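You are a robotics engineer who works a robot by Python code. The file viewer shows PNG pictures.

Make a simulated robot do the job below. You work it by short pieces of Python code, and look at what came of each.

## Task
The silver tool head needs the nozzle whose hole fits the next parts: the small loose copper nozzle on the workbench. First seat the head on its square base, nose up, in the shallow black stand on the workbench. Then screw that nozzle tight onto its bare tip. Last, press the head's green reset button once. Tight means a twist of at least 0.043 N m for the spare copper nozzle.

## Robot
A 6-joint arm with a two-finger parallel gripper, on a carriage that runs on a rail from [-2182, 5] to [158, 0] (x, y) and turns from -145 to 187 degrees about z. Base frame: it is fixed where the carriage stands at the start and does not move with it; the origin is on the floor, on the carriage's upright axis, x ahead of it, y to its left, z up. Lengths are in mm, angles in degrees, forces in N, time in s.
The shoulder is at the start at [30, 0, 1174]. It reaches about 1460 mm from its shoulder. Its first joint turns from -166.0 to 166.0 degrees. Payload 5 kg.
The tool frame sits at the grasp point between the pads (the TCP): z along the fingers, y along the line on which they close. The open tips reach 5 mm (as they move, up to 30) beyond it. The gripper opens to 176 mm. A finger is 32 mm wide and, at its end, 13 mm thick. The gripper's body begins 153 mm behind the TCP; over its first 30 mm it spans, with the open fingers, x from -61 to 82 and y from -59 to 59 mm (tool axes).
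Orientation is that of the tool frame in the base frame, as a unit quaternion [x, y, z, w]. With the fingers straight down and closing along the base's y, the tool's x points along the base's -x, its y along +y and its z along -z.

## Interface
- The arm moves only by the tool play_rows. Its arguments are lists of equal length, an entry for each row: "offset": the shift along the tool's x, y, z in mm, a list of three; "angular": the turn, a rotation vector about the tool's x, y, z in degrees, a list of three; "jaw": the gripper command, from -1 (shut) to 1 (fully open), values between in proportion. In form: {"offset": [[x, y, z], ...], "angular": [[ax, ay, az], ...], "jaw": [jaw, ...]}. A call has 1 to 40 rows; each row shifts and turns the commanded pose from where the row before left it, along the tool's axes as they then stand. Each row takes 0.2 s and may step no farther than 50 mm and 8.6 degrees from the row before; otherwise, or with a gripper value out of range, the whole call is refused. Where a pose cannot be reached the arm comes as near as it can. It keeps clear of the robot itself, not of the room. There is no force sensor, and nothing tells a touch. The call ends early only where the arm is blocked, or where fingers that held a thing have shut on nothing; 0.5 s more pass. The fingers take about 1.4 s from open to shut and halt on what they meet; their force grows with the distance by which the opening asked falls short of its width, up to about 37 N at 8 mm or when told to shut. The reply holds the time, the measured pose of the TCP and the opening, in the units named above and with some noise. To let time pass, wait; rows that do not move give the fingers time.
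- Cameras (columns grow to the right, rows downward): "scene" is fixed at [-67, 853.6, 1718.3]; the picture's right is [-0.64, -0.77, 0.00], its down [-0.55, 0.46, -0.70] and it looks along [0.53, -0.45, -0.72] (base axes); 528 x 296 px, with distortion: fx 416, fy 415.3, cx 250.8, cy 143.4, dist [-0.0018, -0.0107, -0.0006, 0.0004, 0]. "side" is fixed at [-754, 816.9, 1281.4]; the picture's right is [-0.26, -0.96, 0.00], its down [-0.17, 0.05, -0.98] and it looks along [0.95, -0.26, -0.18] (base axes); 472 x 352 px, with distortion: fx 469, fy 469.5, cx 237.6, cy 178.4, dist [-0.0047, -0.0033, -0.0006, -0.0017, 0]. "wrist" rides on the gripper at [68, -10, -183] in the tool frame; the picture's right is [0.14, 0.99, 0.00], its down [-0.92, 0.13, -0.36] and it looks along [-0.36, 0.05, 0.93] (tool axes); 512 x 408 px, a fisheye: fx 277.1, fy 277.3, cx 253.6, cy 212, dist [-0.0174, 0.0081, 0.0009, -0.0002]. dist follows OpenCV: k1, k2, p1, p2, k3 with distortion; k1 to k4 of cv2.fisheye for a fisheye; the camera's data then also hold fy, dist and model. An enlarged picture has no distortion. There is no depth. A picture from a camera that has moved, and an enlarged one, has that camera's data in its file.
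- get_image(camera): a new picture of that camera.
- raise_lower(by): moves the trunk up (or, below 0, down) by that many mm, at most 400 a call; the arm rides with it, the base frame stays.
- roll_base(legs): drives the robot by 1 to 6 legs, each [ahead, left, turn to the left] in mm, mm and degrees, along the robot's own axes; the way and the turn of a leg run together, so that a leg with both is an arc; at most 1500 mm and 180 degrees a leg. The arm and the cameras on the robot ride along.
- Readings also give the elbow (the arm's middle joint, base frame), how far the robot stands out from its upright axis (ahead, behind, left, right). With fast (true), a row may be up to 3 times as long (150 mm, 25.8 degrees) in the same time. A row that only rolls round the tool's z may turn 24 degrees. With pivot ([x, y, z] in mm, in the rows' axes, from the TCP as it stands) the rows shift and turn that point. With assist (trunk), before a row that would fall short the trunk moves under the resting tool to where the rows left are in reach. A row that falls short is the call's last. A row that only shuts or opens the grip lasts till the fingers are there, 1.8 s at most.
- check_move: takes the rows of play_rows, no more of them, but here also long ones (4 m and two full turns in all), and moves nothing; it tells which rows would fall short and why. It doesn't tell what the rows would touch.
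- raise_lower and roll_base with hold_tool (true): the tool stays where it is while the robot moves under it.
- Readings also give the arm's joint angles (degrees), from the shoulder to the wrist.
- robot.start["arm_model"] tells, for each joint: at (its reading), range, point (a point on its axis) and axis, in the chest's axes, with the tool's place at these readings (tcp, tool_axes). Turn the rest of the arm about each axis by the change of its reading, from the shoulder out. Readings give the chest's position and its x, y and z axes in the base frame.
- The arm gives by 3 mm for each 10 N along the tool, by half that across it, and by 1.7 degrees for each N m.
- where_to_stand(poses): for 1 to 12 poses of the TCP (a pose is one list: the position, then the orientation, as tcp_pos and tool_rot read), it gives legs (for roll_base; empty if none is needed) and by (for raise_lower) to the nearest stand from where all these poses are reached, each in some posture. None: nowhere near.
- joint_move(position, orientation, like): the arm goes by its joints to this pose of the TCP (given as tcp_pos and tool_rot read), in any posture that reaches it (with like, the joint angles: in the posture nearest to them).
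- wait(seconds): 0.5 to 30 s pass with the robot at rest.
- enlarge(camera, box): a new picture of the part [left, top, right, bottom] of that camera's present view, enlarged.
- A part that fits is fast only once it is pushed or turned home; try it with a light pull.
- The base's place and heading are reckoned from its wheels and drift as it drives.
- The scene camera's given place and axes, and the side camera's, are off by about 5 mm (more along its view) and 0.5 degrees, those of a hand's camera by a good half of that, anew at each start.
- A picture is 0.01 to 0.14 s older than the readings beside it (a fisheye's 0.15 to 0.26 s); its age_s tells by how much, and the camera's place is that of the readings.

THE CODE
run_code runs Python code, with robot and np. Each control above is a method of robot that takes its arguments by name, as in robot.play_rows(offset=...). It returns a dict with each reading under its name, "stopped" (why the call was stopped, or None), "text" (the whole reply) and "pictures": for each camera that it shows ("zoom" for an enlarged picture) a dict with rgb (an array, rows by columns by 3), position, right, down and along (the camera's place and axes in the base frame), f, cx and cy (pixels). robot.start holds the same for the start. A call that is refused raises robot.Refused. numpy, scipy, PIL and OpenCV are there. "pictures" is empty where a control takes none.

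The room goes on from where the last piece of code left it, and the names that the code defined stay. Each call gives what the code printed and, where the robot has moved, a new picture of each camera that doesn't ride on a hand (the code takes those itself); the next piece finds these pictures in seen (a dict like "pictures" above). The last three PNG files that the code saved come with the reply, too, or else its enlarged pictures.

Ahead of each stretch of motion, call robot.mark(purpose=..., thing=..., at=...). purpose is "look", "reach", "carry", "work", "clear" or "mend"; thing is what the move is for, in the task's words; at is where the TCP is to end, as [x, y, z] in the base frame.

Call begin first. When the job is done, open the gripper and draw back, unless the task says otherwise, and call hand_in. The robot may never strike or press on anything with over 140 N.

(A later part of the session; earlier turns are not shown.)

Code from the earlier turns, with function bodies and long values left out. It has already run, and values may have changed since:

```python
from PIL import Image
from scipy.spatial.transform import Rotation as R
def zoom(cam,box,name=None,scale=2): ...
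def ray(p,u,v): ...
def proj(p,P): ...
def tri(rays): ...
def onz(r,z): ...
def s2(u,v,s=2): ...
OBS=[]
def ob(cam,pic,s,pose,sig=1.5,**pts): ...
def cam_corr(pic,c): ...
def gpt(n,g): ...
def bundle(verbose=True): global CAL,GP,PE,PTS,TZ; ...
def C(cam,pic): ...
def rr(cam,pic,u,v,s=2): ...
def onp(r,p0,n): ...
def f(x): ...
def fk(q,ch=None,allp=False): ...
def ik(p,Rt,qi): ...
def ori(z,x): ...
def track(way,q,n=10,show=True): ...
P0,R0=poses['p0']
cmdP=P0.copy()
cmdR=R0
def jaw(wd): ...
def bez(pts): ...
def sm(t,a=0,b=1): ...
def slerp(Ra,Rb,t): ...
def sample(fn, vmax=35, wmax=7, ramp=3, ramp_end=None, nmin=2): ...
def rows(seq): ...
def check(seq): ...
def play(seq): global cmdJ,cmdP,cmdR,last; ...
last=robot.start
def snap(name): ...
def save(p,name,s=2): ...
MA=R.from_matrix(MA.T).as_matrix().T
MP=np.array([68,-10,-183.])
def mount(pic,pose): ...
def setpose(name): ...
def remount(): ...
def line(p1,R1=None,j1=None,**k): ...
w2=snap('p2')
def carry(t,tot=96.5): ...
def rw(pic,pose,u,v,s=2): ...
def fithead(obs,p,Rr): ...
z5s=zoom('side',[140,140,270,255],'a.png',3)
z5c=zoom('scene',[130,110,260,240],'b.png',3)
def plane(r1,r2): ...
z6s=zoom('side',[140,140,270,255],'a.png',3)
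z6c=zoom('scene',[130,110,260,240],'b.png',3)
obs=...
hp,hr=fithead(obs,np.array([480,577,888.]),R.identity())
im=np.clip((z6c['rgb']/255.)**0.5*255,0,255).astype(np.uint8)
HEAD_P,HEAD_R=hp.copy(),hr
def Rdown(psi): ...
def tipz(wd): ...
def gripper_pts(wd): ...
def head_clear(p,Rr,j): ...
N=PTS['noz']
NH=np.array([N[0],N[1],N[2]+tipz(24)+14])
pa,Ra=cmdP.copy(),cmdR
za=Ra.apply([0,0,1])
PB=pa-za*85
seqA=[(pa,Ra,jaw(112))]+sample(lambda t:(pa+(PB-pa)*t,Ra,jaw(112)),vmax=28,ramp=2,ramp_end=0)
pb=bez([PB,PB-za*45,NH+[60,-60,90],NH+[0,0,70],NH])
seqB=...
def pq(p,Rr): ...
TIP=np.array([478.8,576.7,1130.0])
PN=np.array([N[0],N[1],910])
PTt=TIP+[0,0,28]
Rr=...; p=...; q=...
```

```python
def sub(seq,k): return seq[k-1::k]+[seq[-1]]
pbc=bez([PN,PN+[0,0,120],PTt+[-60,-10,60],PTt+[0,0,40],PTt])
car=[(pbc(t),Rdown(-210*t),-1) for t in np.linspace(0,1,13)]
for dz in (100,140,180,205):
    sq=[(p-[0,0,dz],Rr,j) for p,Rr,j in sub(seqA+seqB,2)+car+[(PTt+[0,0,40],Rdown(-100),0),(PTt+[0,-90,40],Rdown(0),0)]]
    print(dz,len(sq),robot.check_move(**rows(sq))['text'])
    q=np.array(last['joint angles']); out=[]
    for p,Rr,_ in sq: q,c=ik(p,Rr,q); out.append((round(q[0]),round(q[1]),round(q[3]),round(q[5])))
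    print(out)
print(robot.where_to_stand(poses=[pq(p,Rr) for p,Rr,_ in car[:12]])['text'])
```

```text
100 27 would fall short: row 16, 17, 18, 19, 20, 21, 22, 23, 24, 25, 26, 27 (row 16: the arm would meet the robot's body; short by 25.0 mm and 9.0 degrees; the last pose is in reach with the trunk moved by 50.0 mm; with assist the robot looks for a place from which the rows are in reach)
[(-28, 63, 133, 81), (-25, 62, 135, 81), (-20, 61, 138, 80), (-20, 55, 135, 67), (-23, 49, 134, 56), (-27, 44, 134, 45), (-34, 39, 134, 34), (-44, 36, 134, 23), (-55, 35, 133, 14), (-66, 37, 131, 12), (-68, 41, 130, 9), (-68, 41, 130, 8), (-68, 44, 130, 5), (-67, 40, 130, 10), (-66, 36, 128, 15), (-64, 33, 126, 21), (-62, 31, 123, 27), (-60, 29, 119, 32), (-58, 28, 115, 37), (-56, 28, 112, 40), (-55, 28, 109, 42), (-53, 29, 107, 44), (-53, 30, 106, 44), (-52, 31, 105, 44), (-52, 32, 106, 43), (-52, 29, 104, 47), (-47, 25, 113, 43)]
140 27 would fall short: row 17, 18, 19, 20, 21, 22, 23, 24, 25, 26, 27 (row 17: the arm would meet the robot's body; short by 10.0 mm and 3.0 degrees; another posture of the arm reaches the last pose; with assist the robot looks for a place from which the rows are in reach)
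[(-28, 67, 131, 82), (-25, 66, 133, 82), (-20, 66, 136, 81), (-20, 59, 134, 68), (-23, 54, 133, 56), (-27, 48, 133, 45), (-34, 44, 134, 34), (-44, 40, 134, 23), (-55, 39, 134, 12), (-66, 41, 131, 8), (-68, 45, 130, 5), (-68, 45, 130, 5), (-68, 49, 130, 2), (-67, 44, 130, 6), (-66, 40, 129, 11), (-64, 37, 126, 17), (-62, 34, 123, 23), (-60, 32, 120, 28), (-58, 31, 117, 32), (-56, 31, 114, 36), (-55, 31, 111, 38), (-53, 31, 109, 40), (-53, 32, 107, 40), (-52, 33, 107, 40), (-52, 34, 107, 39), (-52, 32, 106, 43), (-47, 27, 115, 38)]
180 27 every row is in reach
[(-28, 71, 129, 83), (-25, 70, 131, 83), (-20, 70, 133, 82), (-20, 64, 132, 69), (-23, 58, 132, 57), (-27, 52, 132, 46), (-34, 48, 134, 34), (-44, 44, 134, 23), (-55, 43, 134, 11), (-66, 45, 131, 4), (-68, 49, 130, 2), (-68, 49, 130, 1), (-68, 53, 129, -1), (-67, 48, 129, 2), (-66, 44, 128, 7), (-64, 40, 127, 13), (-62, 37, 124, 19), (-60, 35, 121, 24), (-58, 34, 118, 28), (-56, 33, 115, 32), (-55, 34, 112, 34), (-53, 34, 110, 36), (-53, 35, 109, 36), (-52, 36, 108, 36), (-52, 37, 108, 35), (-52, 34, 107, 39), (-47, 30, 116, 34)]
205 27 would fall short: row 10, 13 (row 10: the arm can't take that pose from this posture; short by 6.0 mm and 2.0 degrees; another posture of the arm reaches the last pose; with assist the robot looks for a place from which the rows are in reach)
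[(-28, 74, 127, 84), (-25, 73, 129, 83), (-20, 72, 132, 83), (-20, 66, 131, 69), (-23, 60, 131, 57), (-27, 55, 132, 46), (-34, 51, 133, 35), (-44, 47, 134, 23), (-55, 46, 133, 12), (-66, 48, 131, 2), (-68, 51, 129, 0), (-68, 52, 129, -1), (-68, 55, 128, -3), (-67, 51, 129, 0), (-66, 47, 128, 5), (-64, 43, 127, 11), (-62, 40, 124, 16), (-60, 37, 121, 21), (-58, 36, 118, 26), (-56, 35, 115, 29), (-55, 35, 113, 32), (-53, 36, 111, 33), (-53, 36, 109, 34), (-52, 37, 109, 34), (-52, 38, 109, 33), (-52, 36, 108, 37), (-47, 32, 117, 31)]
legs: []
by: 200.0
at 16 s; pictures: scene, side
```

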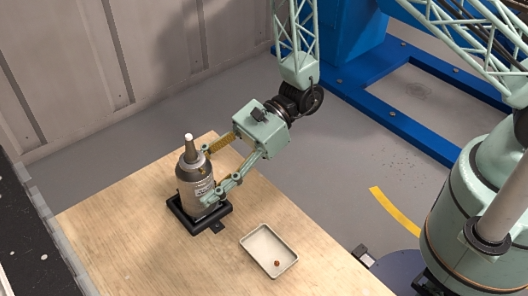

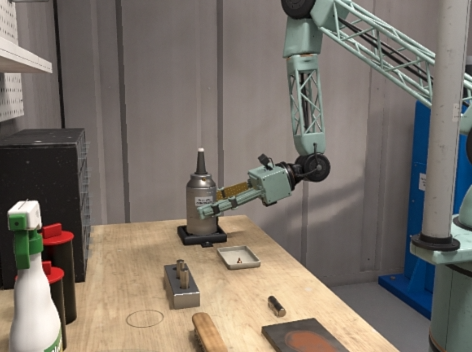

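```python
PB=pa-za*95
for dx in (200,240,280):
    PB2=PB-[dx,0,0]
    pb=bez([PB2,PB2+[0,25,25],NH+[0,0,60],NH])
    sB=[(pb(t),slerp(Ra,Rdown(0),t),0) for t in np.linspace(0,1,9)]
    sq=[(PB,Ra,0)]+[(p+[dx,0,0],Rr,j) for p,Rr,j in sB+car+[(PTt,Rdown(-100),0),(PTt,Rdown(0),0),(PTt,Rdown(110),0),(PTt+[0,0,40],Rdown(110),0),(PTt+[0,-110,30],Rdown(90),0),(np.array([480,460,1050]),slerp(Rdown(90),Ra,.5),0),(np.array([480,480,945]),Ra,0),(np.array([480,505,935]),Ra,0)]]
    print(dx,len(sq),robot.check_move(**rows(sq))['text'])
    q=np.array(last['joint angles']); out=[]
    for p,Rr,_ in sq: q,c=ik(p,Rr,q); out.append(tuple(round(x) for x in q[[0,1,3,4,5,6]]))
    print(out)
```

```text
200 31 every row is in reach
[(-19, 50, 141, 112, 77, -11), (-19, 50, 141, 112, 77, -11), (-21, 44, 137, 104, 66, -8), (-24, 40, 132, 95, 56, -4), (-27, 37, 128, 84, 48, 0), (-32, 35, 125, 72, 42, 7), (-37, 34, 121, 58, 36, 15), (-42, 34, 119, 41, 31, 25), (-47, 35, 117, 21, 29, 38), (-52, 36, 116, 0, 27, 52), (-52, 39, 117, 0, 24, 52), (-52, 36, 115, 0, 29, 34), (-51, 33, 113, 0, 34, 16), (-49, 32, 109, 0, 40, -3), (-48, 31, 104, 0, 46, -22), (-47, 31, 99, 0, 51, -41), (-45, 31, 94, 0, 55, -60), (-44, 32, 89, 0, 59, -78), (-43, 33, 85, 0, 62, -97), (-43, 35, 82, 0, 63, -115), (-42, 36, 80, 0, 64, -133), (-42, 37, 79, 0, 64, -151), (-42, 37, 80, 0, 63, -168), (-42, 37, 80, 0, 63, -58), (-42, 37, 80, 0, 63, 42), (-42, 37, 80, 0, 63, 152), (-42, 36, 77, 0, 67, 152), (-36, 30, 89, 0, 61, 126), (-22, 34, 112, 65, 38, 57), (-14, 56, 116, 101, 72, 8), (-16, 57, 115, 103, 71, 8)]
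240 31 every row is in reach
[(-19, 50, 141, 112, 77, -11), (-19, 50, 141, 112, 77, -11), (-21, 44, 137, 104, 66, -8), (-23, 40, 132, 94, 56, -4), (-27, 37, 127, 83, 49, 2), (-31, 36, 122, 70, 42, 9), (-35, 35, 119, 55, 37, 17), (-40, 35, 116, 38, 34, 26), (-45, 36, 114, 20, 31, 37), (-50, 38, 113, 0, 29, 50), (-50, 40, 113, 0, 27, 49), (-49, 37, 112, 0, 31, 32), (-48, 35, 109, 0, 36, 13), (-47, 33, 105, 0, 42, -5), (-46, 33, 100, 0, 47, -24), (-45, 33, 95, 0, 53, -43), (-43, 33, 89, 0, 57, -62), (-42, 35, 84, 0, 61, -80), (-41, 36, 80, 0, 64, -99), (-41, 37, 77, 0, 66, -117), (-40, 38, 75, 0, 67, -135), (-40, 39, 74, 0, 67, -152), (-40, 40, 74, 0, 66, -170), (-40, 40, 74, 0, 66, -60), (-40, 40, 74, 0, 66, 40), (-40, 40, 74, 0, 66, 150), (-40, 39, 72, 0, 70, 150), (-34, 33, 84, 0, 63, 124), (-21, 37, 107, 61, 40, 61), (-13, 57, 111, 99, 71, 12), (-15, 58, 110, 101, 71, 12)]
280 31 every row is in reach
[(-19, 50, 141, 112, 77, -11), (-19, 50, 141, 112, 77, -11), (-21, 44, 136, 104, 66, -8), (-23, 40, 131, 94, 56, -3), (-26, 38, 125, 82, 49, 3), (-30, 36, 120, 68, 43, 10), (-34, 36, 116, 52, 39, 19), (-38, 37, 112, 36, 36, 27), (-43, 38, 110, 18, 33, 37), (-47, 39, 109, 0, 32, 47), (-47, 41, 110, 0, 29, 47), (-47, 39, 108, 0, 33, 29), (-46, 36, 105, 0, 38, 11), (-45, 35, 101, 0, 44, -8), (-44, 35, 96, 0, 50, -26), (-43, 35, 90, 0, 55, -45), (-41, 36, 85, 0, 60, -64), (-41, 37, 79, 0, 64, -82), (-40, 39, 75, 0, 67, -100), (-39, 40, 71, 0, 69, -118), (-39, 41, 69, 0, 70, -136), (-38, 42, 68, 0, 70, -154), (-38, 43, 68, 0, 69, -172), (-38, 43, 68, 0, 69, -62), (-38, 43, 68, 0, 69, 38), (-38, 43, 68, 0, 69, 148), (-38, 42, 65, 0, 73, 148), (-33, 36, 78, 0, 66, 123), (-20, 39, 102, 58, 42, 64), (-12, 58, 106, 97, 71, 17), (-14, 59, 105, 99, 70, 17)]
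at 16 s; pictures: scene, side
```

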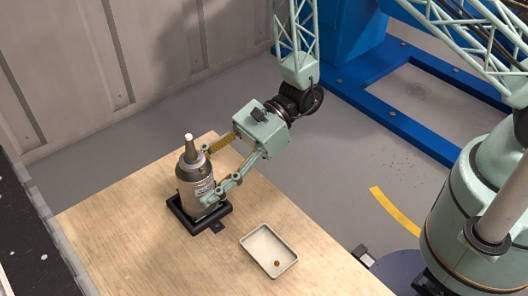

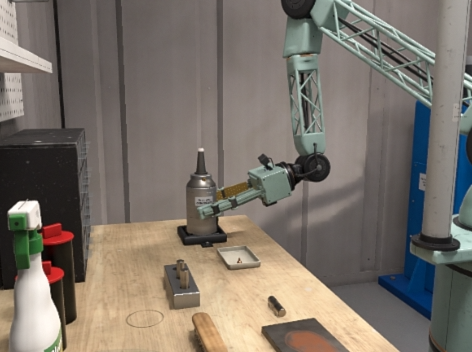

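```python
robot.mark(purpose='clear',thing='silver tool head',at=PB.tolist())
seqA=[(pa,Ra,jaw(112))]+sample(lambda t:(pa+(PB-pa)*t,Ra,jaw(112)),vmax=28,ramp=2,ramp_end=2)
r=play(seqA); setpose('p7')
z7s=zoom('side',[140,140,270,255],'a.png',3)
z7c=zoom('scene',[130,110,260,240],'b.png',3)
z7w=zoom('wrist',[170,140,340,310],'c.png',2)
w7=robot.get_image(camera='wrist')['pictures']['wrist']
```

```text
t 19.3 stopped None tcp [478.9, 477.8, 994.7] err [-1.73  0.29  0.27] rot err(base) [ 0.   -0.18  0.19] grip 112.3 q [-19.4, 49.6, 0.0, 141.4, 111.7, 77.2, -10.8] chest [1.1, 0.3, 1174.7]
at 19 s; pictures: scene, side, a.png, b.png, c.png
```

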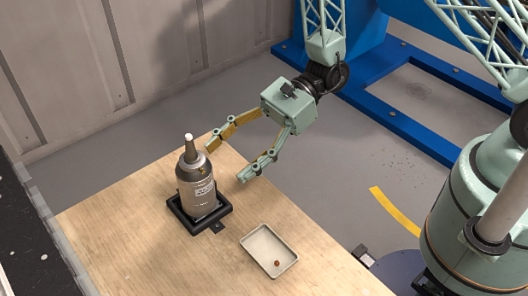

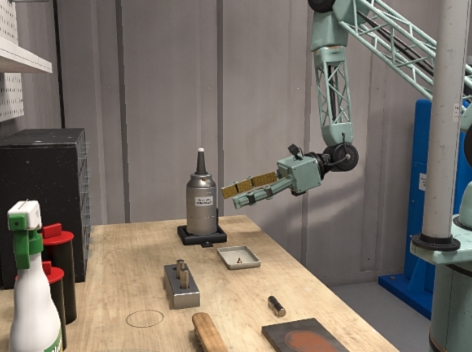

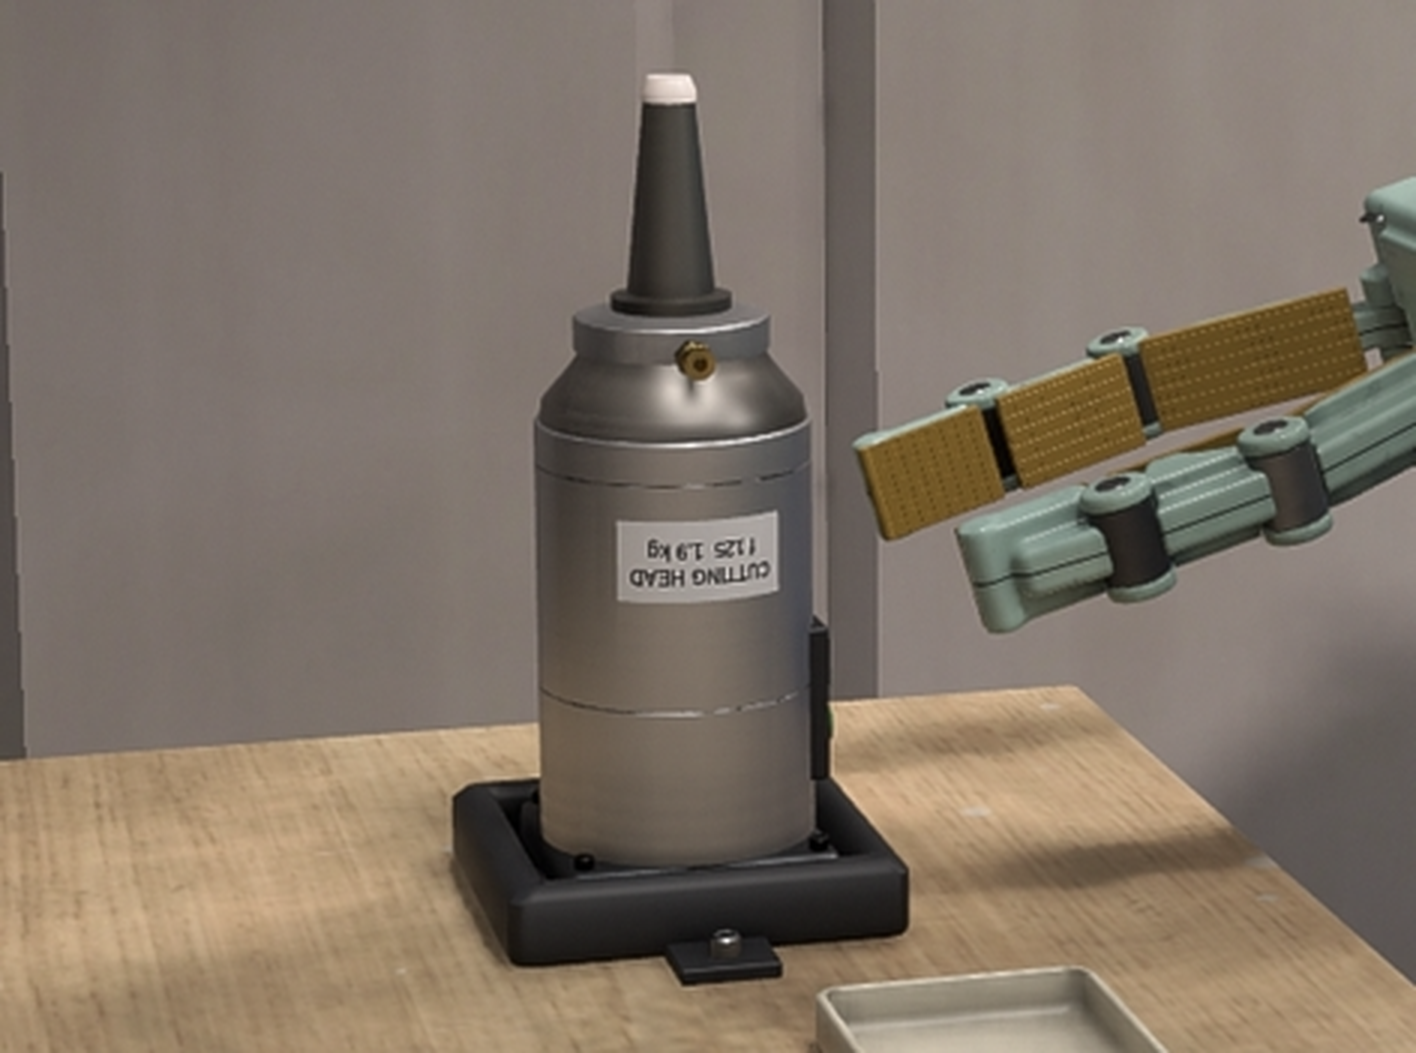

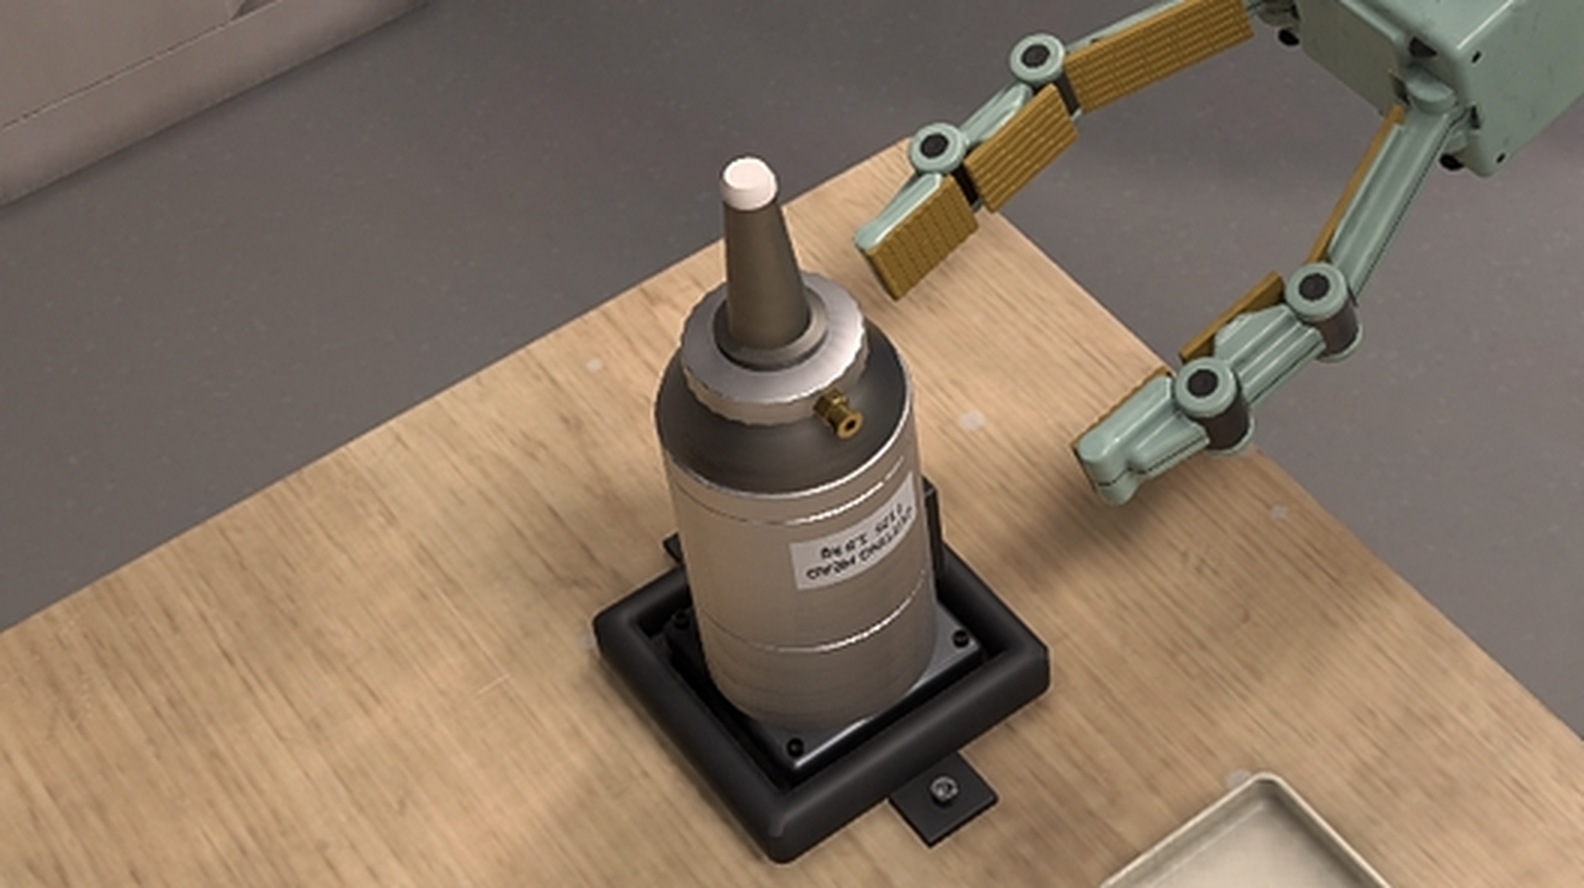

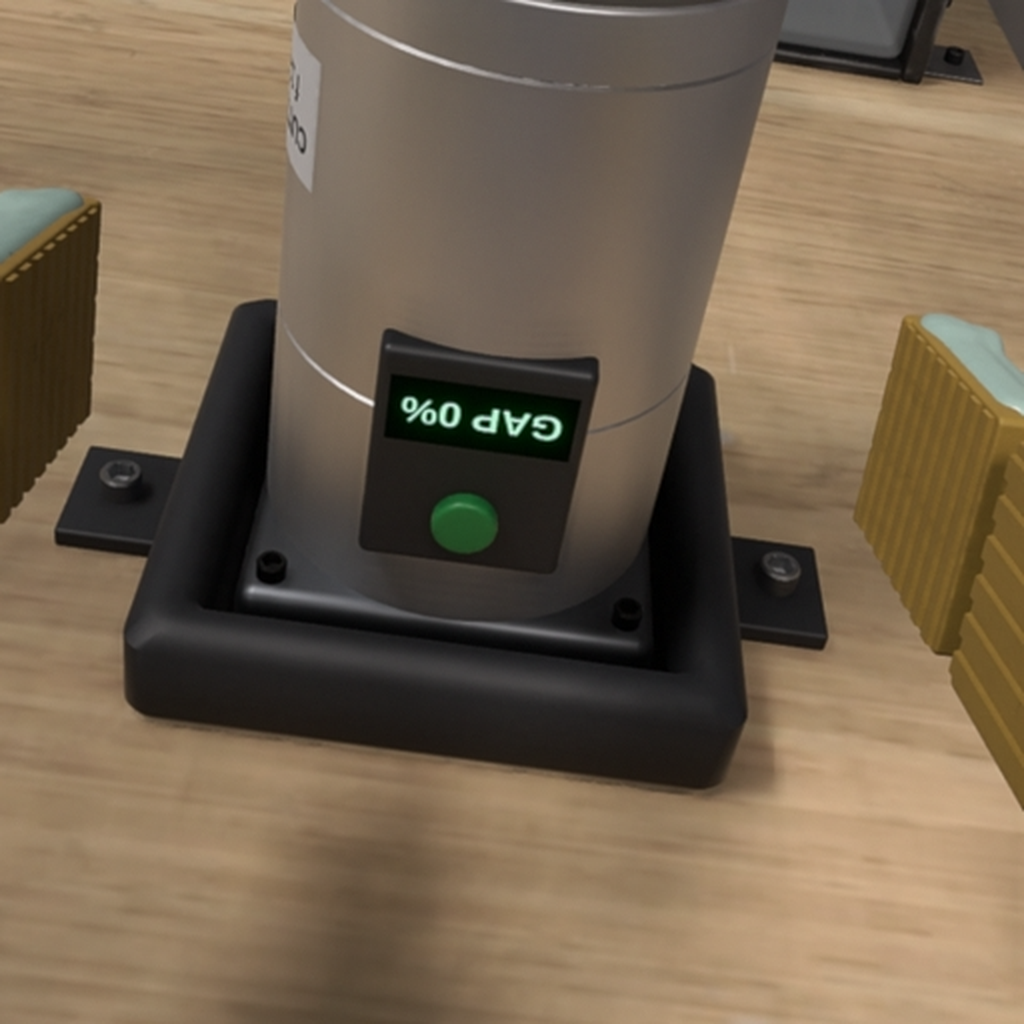

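```python
ob('wrist',z7w,2,'p7',2,scrA=(121,473),scrB=(782,567),btn=(464,528),e1=(393,374),e2=(580,401),e3=(569,462),e4=(385,436),f2=(271,561),H_t7FP=(903,316),H_t7BP=(855,519))
ob('scene',z7c,3,'p7',2,f2=(961,636),tip=(745,176),brass=(849,425),H_t7FP=(866,257),H_t7BP=(897,301))
ob('side',z7s,3,'p7',2,f2=(820,837),tip=(668,76),brass=(700,365),H_t7FP=(861,448),H_t7BP=(889,542))
remount(); bundle()
ztip_sc=zoom('scene',[174,125,204,147],'a.png',2); ztip_si=zoom('side',[186,140,216,162],'b.png',2)
robot.mark(purpose='reach',thing='copper nozzle',at=[246.5,533.8,910])
r=robot.roll_base(legs=[[-220,0,0]]); print(r['text']); prev=last; last=r
```

```text
cost 18.840941090948977 279
scene [-0.34  2.14 -0.96  0.27 -0.69  0.21] [1.64 1.67 2.15 0.09 0.1  0.07]
side [-1.23  1.79 -0.41 -0.08  0.29 -0.  ] [2.13 2.02 2.86 0.08 0.09 0.06]
wrist [ 1.82 -1.84 -1.13 -0.01  0.11 -0.32] [0.35 0.46 0.77 0.09 0.08 0.06]
g [ 17.46 106.84 -89.75  17.44 105.5  -40.19  15.81  88.23   5.03] tz 879.3501888507852 0.5156738406271514
{'p0': array([-0.03,  0.08, -0.33,  0.02,  0.02,  0.02]), 'p1': array([ 0.27, -0.05,  0.28, -0.04,  0.  , -0.01]), 'p2': array([ 0.,  0., -0., -0., -0.,  0.]), 'p3': array([ 0., -0.,  0.,  0.,  0., -0.]), 'p4': array([ 0., -0., -0.,  0.,  0.,  0.]), 'p5': array([ 0.,  0.,  0.,  0., -0., -0.]), 'p6': array([-0.,  0., -0.,  0., -0., -0.]), 'p7': array([-0.21, -0.06,  0.09,  0.  ,  0.  ,  0.03])}
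H_t7BP [-16.04  56.61  24.03] [0.44 0.4  0.7 ]
H_t7FP [15.61 56.32 24.4 ] [0.4  0.4  0.76]
T_s1 [659.25 406.87 879.34] [0.61 0.66 0.53]
T_s2 [541.07 466.15 879.35] [0.54 0.52 0.52]
T_s3 [464.44 394.92 879.36] [0.67 0.64 0.53]
T_s4 [430.18 404.36 879.35] [0.68 0.63 0.53]
T_s5 [430.94 667.37 879.37] [0.55 0.54 0.52]
T_s6 [348.21 493.29 879.33] [0.81 0.75 0.54]
T_s7 [546.13 636.09 879.34] [0.49 0.55 0.53]
brass [ 439.53  576.04 1050.78] [1.18 0.65 0.85]
brass0 [609.13 712.63 920.71] [0.65 0.58 0.66]
btn [ 450.06 -211.89 1588.88] [2.06 1.43 1.6 ]
btn0 [649.15 592.15 968.41] [0.42 0.47 0.52]
d1 [632.83 621.84 965.04] [0.4  0.52 0.64]
d2 [665.35 622.06 965.67] [0.44 0.55 0.67]
d3 [665.56 608.47 965.85] [0.44 0.54 0.65]
d4 [632.9  608.2  965.21] [0.4  0.52 0.63]
e1 [462.27 594.94 914.5 ] [0.6  0.36 0.49]
e2 [527.12 794.   768.11] [1.04 0.65 0.87]
e3 [513.01 668.26 838.31] [0.76 0.5  0.62]
e4 [ 408.98 2063.39 -275.9 ] [4.68 3.04 3.81]
f2 [444.89 540.71 905.32] [0.54 0.57 0.61]
hs1 [684.32 567.11 957.57] [0.48 0.5  0.56]
hs2 [613.72 566.94 956.85] [0.4  0.46 0.52]
hs3 [615.19 566.36 885.25] [1.08 0.6  0.81]
noz [246.91 534.01 898.4 ] [0.94 0.65 0.75]
scrA [406.26 577.62 890.14] [0.53 0.48 0.5 ]
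scrB [553.88 577.4  890.08] [0.41 0.45 0.51]
tip [ 478.83  576.85 1129.82] [1.23 0.66 0.84]
time_s: 21.1
tcp_pos: [258.5, 480.2, 995.8]
tool_rot: [0.563, 0.571, 0.42, -0.425]
grip_width: 112.3
joint angles: [-19.3, 49.6, 0.0, 141.5, 111.7, 77.2, -10.8]
elbow: [305.1, 175.9, 1562.1]
trunk travel left (down, up): [-141.0, 209.0]
robot x, y, heading: [-215.3, 1.1, 0.2]
stands out: [617.0, 2196.0, 505.0, 247.0]
chest position: [-217.3, -0.0, 1173.4]
chest axes: [[1.0, 0.0074, 0.0001], [-0.0074, 1.0, 0.0001], [-0.0001, -0.0001, 1.0]]
at 21 s; pictures: scene, side, a.png, b.png
```

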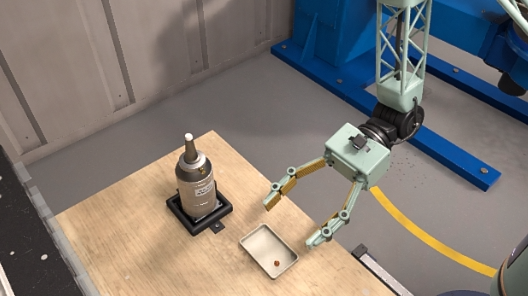

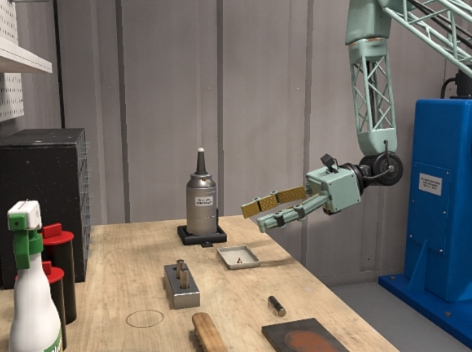

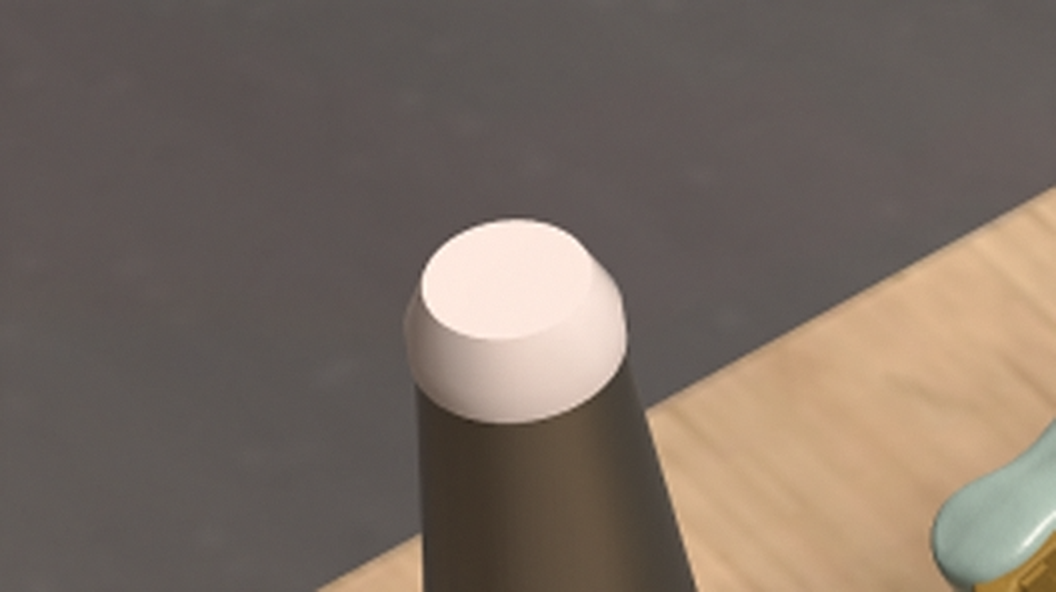

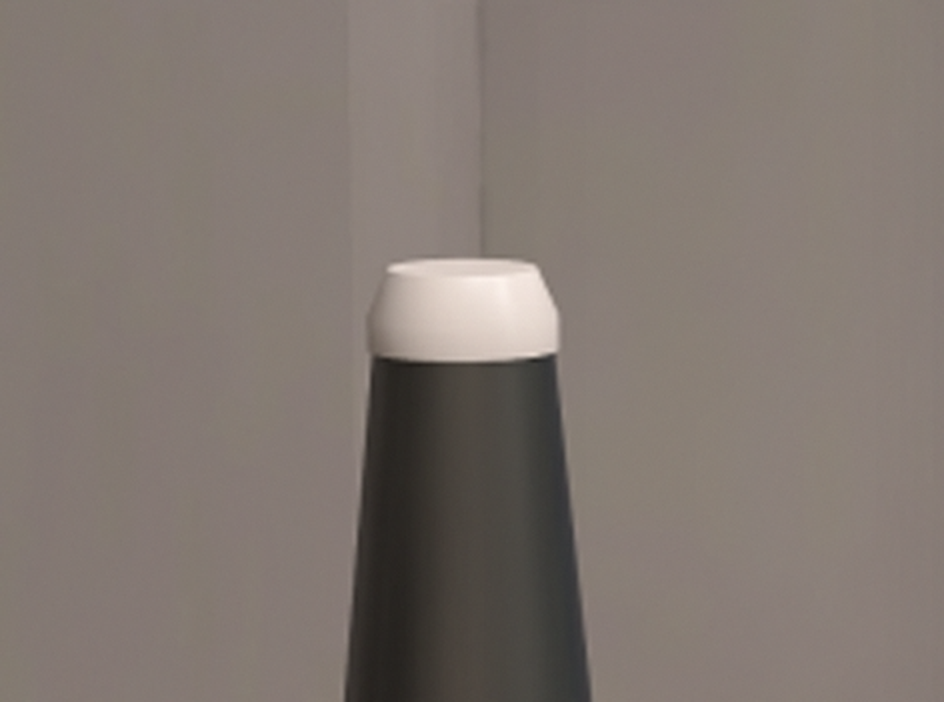

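```python
OBS[:]=[o for o in OBS if o['name'] not in('btn','e1','e2','e3','e4','tip')]
ob('scene',ztip_sc,2,'p7',2.5,tip=(508,279)); ob('side',ztip_si,2,'p7',2.5,tip=(463,268))
w8=robot.get_image(camera='wrist')['pictures']['wrist']; save(w8,'a.png')
z8c=zoom('scene',[250,150,380,260],'b.png',3)
z8s=zoom('side',[230,170,330,245],'c.png',3)
```

```text
at 21 s; pictures: a.png, b.png, c.png
```

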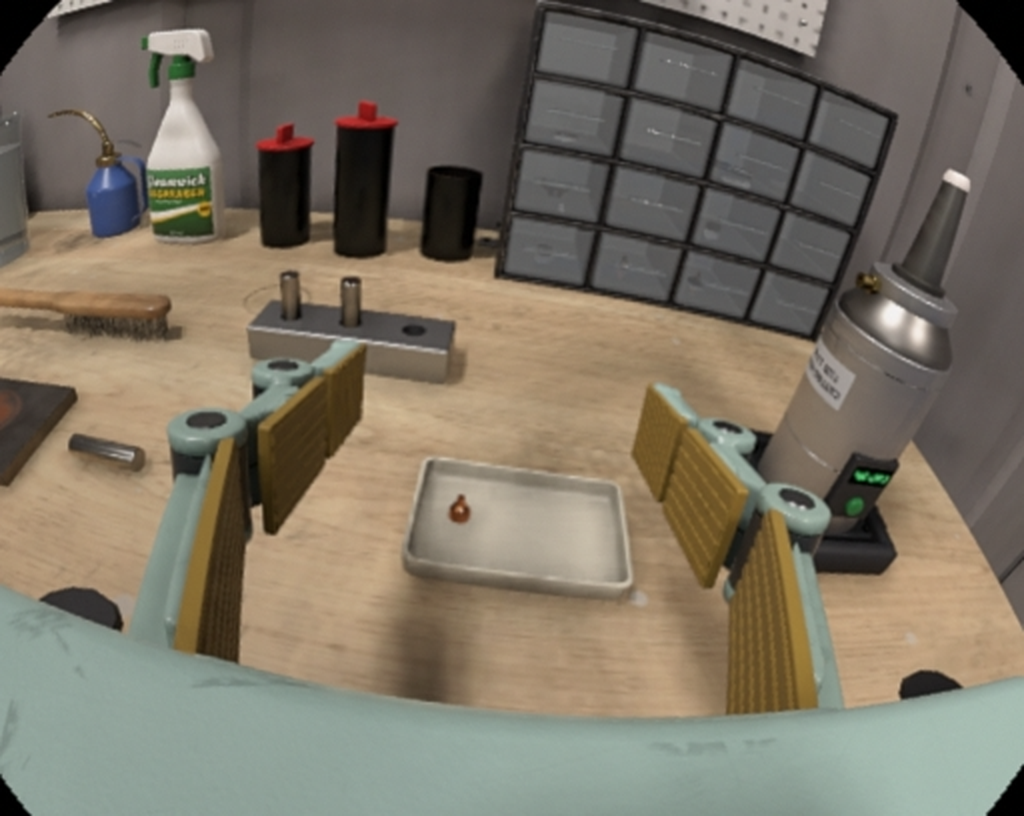

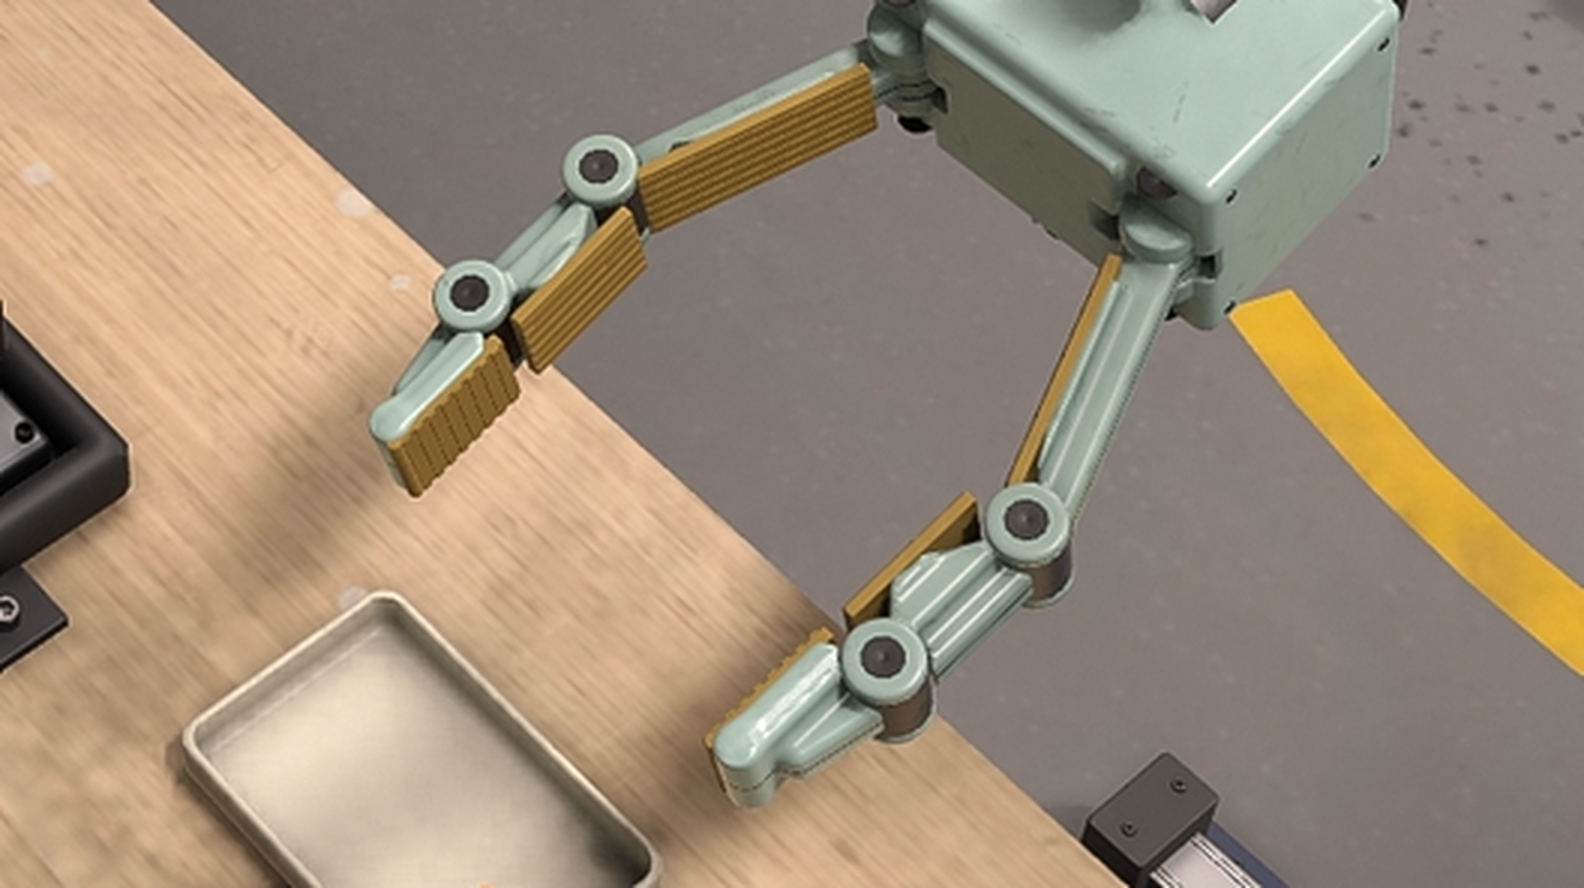

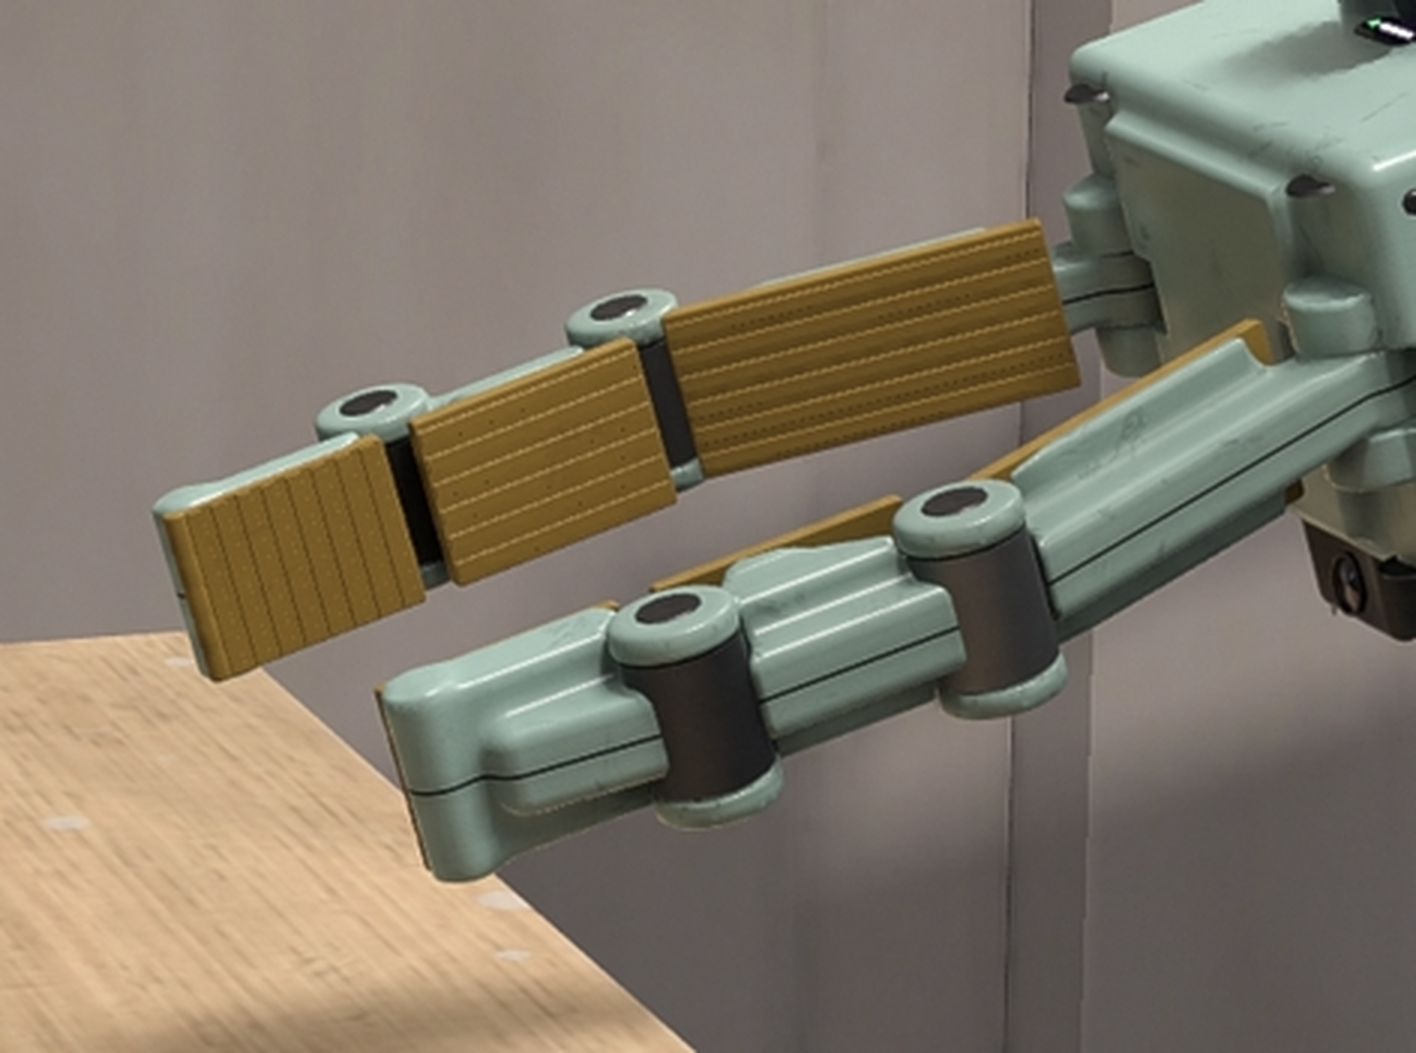

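```python
z8n=zoom('wrist',[205,230,255,280],'a.png',2)
z8b=zoom('wrist',[305,215,470,335],'b.png',2)
z8t=zoom('wrist',[420,75,500,160],'c.png',2)
```

```text
at 21 s; pictures: a.png, b.png, c.png
```

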